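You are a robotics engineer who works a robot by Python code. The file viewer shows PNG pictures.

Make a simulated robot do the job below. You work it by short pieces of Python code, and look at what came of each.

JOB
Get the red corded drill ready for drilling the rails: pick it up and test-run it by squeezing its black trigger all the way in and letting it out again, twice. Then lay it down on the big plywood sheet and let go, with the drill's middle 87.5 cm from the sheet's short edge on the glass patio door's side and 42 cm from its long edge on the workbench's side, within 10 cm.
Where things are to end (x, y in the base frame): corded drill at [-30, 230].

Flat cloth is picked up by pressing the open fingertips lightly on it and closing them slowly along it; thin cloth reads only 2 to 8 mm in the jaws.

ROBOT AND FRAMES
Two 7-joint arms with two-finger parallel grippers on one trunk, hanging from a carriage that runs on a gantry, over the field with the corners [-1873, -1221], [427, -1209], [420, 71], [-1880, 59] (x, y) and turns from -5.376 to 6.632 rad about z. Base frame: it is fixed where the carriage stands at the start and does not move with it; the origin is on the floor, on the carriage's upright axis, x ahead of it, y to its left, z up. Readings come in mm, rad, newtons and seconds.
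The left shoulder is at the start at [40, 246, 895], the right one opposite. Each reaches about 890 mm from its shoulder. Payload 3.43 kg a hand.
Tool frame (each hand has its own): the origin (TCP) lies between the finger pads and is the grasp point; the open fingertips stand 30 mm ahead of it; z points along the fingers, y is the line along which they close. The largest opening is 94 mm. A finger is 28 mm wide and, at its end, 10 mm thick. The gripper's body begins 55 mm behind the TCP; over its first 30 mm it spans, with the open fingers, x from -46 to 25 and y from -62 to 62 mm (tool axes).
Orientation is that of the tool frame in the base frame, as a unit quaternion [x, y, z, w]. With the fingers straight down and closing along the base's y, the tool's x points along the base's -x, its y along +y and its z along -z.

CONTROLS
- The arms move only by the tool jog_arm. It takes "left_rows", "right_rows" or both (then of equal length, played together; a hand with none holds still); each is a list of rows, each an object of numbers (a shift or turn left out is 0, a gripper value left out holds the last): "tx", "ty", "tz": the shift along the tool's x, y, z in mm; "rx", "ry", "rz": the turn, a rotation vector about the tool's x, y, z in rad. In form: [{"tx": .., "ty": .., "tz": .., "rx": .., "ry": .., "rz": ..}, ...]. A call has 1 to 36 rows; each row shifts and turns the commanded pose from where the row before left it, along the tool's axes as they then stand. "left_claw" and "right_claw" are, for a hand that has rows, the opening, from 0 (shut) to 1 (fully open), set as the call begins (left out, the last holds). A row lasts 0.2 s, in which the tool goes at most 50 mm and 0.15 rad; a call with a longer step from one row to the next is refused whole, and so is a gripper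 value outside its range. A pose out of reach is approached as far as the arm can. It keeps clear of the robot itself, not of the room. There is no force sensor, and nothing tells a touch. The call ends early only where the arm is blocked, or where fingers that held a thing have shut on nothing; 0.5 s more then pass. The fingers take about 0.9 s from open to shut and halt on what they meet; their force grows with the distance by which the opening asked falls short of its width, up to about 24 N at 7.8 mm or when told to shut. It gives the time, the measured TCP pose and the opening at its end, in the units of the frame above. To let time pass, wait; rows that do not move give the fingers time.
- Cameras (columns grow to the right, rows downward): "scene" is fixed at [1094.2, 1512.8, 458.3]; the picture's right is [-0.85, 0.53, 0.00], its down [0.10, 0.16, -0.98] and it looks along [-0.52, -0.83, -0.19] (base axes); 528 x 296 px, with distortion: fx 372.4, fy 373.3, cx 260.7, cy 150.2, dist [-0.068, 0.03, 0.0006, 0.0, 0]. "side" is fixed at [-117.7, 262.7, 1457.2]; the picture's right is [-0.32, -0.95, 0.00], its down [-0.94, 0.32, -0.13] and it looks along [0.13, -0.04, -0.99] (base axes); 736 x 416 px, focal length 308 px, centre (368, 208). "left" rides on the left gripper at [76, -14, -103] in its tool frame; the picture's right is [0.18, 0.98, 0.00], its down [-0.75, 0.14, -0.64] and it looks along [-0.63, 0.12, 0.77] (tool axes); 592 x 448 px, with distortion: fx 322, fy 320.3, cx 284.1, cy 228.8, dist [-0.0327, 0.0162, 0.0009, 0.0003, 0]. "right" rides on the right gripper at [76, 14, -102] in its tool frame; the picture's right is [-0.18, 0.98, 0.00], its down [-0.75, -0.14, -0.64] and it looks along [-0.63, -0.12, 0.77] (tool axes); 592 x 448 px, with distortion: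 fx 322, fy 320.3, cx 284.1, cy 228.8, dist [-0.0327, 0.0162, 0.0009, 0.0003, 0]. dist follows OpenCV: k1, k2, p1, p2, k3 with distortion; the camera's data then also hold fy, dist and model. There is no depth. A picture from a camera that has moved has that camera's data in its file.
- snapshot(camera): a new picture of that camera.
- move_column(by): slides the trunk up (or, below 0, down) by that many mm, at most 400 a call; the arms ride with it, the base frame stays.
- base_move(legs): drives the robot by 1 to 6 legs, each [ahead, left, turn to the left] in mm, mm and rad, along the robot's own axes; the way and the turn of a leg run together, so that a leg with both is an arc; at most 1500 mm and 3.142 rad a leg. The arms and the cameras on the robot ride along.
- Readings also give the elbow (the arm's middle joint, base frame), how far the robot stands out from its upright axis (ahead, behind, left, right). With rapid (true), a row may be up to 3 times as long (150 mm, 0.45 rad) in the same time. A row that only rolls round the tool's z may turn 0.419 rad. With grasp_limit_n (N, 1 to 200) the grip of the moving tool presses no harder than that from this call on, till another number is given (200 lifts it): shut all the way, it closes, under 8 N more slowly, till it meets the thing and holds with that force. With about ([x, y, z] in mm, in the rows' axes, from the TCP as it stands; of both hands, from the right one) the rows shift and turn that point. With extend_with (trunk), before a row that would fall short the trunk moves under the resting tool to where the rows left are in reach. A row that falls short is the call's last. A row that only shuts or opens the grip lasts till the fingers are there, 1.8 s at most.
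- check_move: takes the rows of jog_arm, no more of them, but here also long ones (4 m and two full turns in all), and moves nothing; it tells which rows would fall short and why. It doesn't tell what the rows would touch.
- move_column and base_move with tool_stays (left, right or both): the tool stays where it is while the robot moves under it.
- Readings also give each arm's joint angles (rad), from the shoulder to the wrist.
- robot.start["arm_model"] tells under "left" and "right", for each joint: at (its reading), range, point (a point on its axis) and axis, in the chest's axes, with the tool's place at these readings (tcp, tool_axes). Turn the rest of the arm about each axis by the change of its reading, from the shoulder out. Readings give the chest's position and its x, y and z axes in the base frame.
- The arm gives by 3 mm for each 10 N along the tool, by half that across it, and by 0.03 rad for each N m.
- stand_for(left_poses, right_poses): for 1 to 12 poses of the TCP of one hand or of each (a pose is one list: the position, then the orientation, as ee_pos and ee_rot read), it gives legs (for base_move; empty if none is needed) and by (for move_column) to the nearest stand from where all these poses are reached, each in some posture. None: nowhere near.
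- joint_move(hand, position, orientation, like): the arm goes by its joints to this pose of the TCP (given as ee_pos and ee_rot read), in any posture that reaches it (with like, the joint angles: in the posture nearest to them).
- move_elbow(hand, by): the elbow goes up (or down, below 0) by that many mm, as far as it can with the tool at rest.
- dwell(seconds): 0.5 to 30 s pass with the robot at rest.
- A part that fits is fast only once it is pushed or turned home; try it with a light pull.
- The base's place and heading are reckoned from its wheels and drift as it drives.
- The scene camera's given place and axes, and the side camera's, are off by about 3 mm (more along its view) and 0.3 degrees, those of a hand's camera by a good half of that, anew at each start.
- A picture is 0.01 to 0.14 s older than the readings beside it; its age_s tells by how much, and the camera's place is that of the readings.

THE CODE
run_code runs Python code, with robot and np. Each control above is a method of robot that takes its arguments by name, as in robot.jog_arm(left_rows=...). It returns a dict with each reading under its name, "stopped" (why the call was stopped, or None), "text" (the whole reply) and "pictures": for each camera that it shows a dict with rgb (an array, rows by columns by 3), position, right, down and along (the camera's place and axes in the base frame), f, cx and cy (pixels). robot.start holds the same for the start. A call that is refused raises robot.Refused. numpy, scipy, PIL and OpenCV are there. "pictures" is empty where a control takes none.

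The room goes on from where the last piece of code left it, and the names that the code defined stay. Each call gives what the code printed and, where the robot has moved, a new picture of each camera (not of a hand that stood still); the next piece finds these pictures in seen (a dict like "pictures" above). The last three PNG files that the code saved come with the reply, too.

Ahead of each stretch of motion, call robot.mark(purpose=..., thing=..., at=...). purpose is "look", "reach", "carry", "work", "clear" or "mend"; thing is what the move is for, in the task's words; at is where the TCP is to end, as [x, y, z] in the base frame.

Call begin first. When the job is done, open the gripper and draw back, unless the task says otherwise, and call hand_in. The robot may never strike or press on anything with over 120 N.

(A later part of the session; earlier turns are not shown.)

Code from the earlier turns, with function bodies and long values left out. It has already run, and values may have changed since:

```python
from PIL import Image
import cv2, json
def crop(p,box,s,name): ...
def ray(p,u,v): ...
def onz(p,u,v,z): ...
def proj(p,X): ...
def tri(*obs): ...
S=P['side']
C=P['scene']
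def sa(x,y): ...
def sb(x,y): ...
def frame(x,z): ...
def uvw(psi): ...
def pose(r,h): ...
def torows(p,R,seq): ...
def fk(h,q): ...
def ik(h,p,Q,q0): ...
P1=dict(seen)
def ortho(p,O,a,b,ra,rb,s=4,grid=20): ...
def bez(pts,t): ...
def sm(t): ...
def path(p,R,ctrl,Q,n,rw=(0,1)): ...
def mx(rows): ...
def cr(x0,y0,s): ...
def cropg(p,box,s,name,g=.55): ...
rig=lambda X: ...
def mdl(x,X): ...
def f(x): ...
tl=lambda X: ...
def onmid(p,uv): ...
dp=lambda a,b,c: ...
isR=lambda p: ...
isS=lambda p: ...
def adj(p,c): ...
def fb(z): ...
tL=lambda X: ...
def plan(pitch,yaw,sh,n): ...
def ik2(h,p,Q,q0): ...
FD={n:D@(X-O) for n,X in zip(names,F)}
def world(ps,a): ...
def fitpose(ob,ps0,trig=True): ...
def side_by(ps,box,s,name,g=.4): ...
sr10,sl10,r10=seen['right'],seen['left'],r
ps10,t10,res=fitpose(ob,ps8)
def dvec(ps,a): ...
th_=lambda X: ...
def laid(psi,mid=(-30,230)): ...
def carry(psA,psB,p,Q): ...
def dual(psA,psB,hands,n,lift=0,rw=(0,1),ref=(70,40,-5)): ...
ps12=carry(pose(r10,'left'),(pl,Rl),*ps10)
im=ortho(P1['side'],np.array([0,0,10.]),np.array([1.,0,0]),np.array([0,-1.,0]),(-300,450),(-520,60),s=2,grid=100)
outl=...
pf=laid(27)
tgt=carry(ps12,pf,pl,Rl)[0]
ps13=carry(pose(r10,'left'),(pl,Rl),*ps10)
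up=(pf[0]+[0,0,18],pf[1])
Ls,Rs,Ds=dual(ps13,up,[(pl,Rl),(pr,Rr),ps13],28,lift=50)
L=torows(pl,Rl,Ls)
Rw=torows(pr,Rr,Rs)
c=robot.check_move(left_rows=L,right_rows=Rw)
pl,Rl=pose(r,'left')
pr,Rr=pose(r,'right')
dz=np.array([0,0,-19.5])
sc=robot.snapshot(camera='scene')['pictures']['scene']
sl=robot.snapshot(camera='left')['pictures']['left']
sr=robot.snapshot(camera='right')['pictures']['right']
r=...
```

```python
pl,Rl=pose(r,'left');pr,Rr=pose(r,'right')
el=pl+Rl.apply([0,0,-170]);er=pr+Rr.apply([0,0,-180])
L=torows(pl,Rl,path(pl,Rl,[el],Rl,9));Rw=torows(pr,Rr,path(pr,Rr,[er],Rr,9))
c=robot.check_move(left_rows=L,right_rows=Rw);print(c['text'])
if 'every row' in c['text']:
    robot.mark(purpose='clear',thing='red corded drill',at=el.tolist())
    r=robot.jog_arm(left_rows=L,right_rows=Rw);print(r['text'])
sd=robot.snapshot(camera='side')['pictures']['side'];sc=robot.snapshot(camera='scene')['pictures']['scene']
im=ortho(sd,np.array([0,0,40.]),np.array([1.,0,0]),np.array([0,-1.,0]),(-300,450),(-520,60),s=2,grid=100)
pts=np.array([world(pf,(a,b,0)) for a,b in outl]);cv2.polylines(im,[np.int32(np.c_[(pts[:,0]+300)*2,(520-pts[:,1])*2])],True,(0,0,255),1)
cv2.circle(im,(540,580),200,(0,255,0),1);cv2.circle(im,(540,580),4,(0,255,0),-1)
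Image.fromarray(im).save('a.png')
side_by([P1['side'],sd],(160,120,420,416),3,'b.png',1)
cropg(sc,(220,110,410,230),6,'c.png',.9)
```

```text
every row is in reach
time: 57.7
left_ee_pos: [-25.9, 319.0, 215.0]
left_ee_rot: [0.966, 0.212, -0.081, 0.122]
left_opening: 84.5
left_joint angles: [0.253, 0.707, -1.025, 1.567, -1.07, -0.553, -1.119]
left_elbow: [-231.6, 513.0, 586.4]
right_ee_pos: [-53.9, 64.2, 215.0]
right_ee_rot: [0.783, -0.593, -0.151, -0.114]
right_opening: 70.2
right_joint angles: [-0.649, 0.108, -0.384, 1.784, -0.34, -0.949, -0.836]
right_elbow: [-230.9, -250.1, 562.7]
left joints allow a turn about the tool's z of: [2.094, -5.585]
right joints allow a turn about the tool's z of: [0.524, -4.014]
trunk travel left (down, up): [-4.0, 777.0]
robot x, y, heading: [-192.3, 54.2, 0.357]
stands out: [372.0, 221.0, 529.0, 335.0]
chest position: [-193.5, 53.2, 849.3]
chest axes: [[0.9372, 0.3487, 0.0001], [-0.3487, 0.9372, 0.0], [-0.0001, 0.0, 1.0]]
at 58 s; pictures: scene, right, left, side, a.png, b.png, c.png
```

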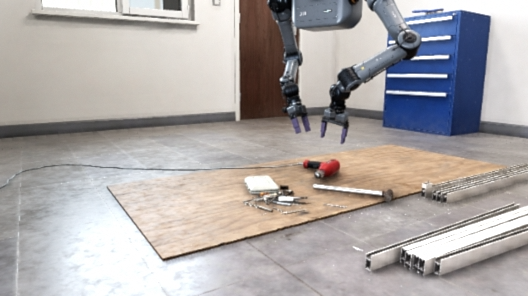

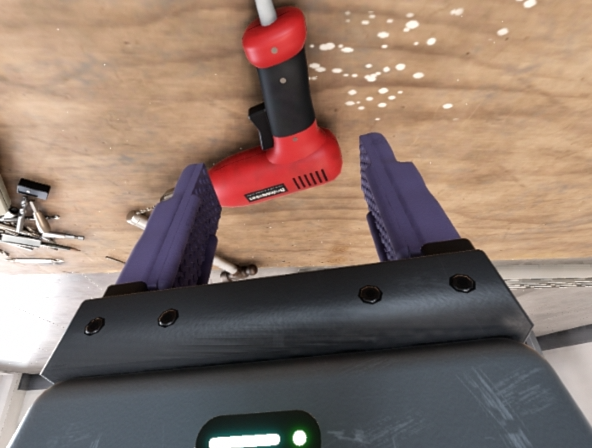

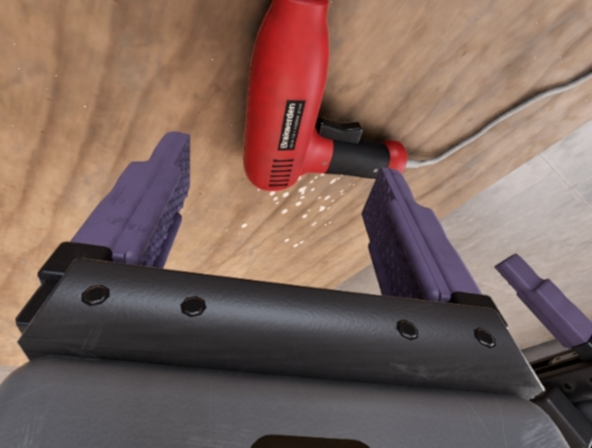

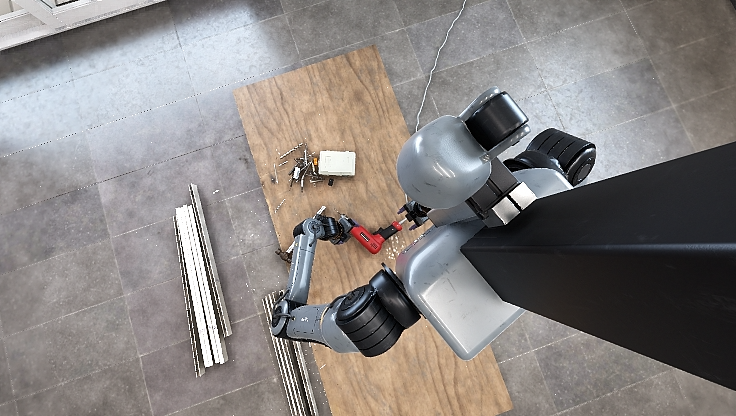

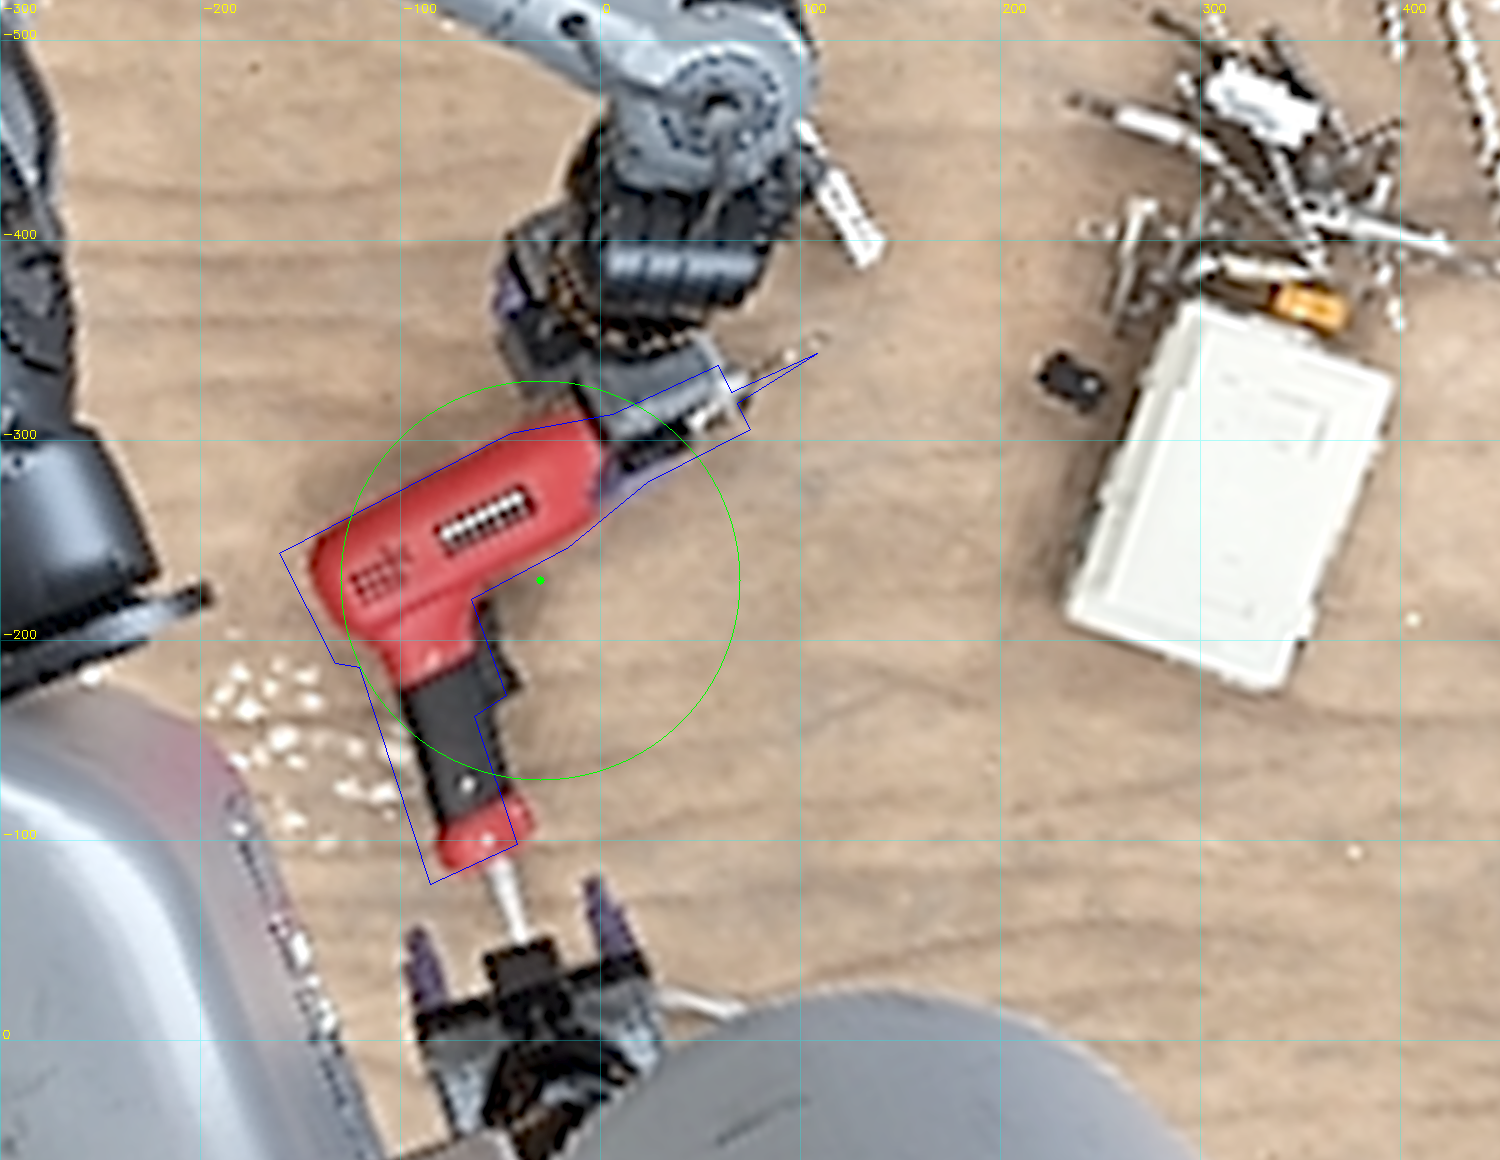

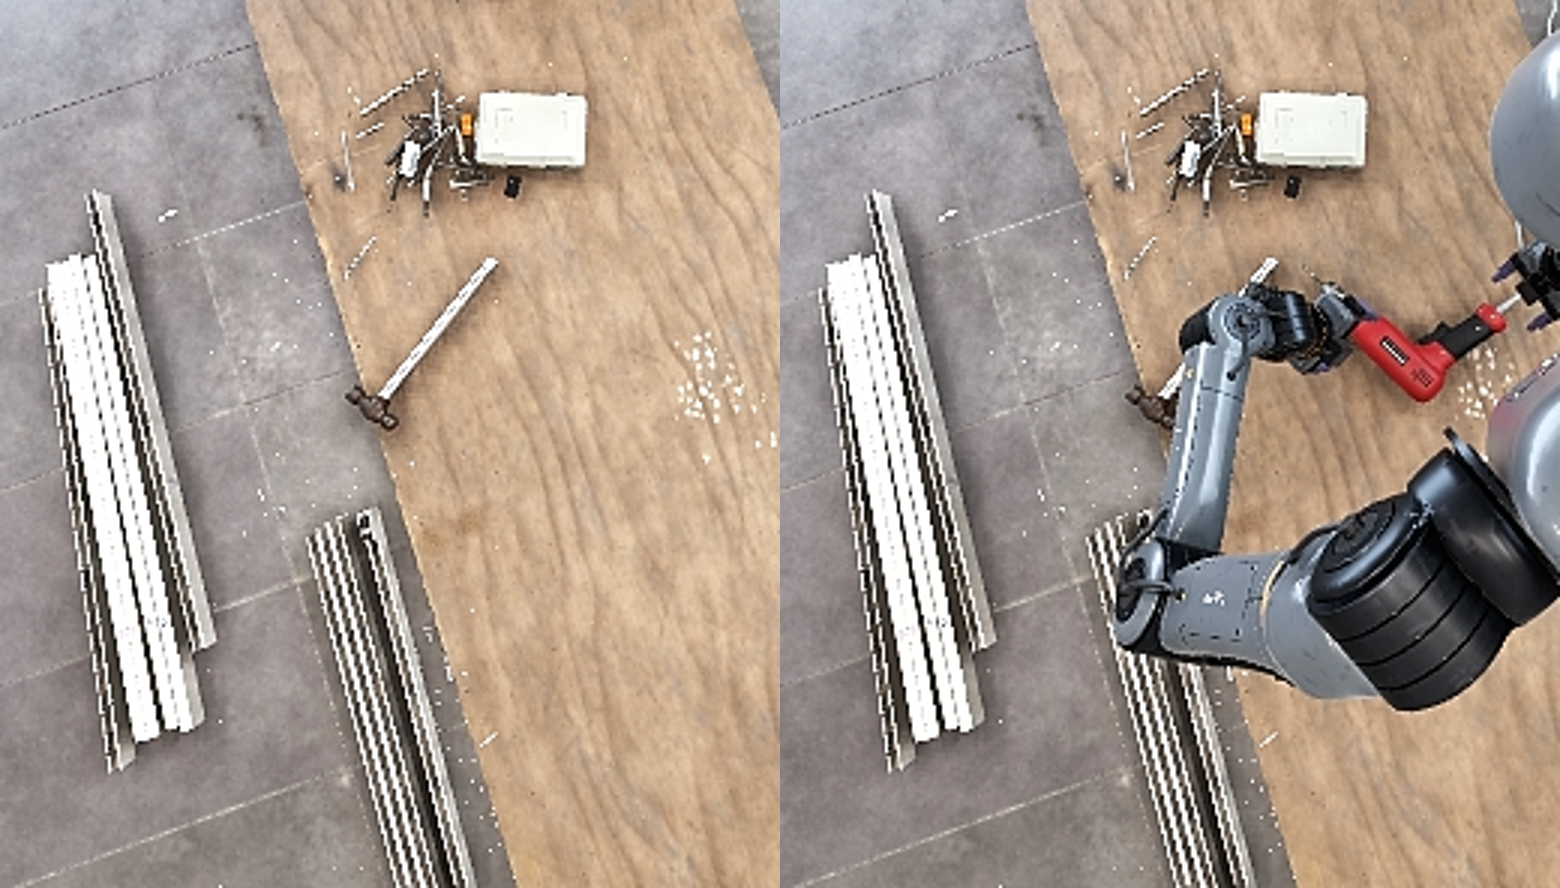

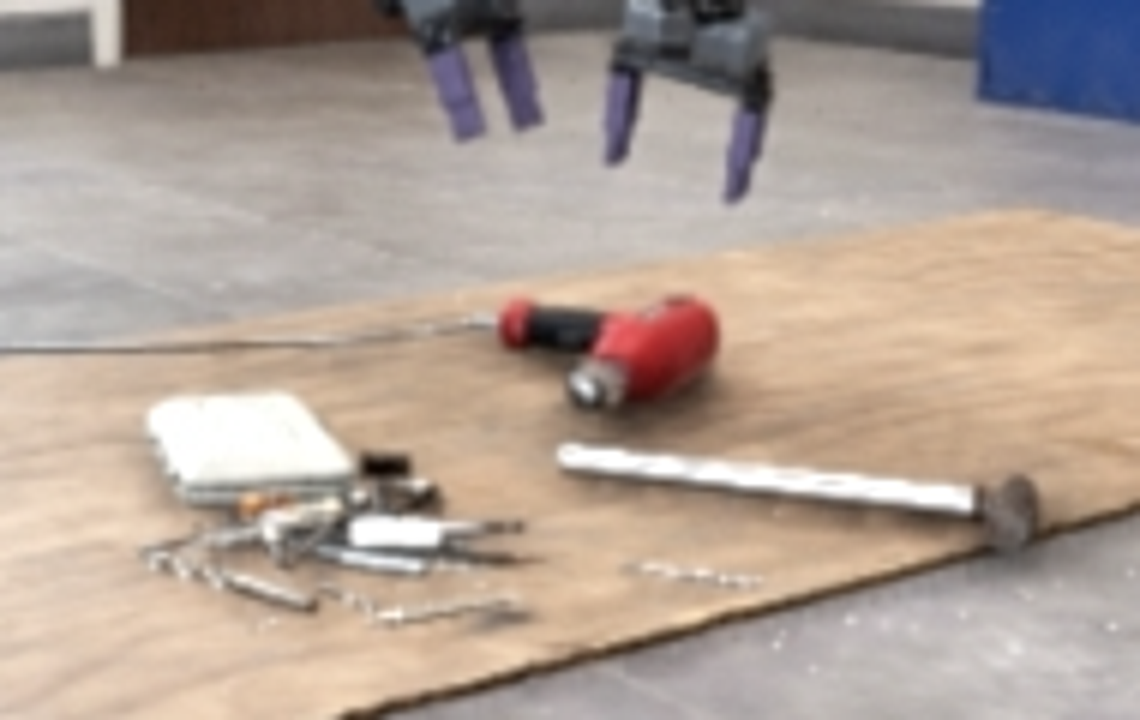

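Request:
hand_in()

```text
Handed in.
```

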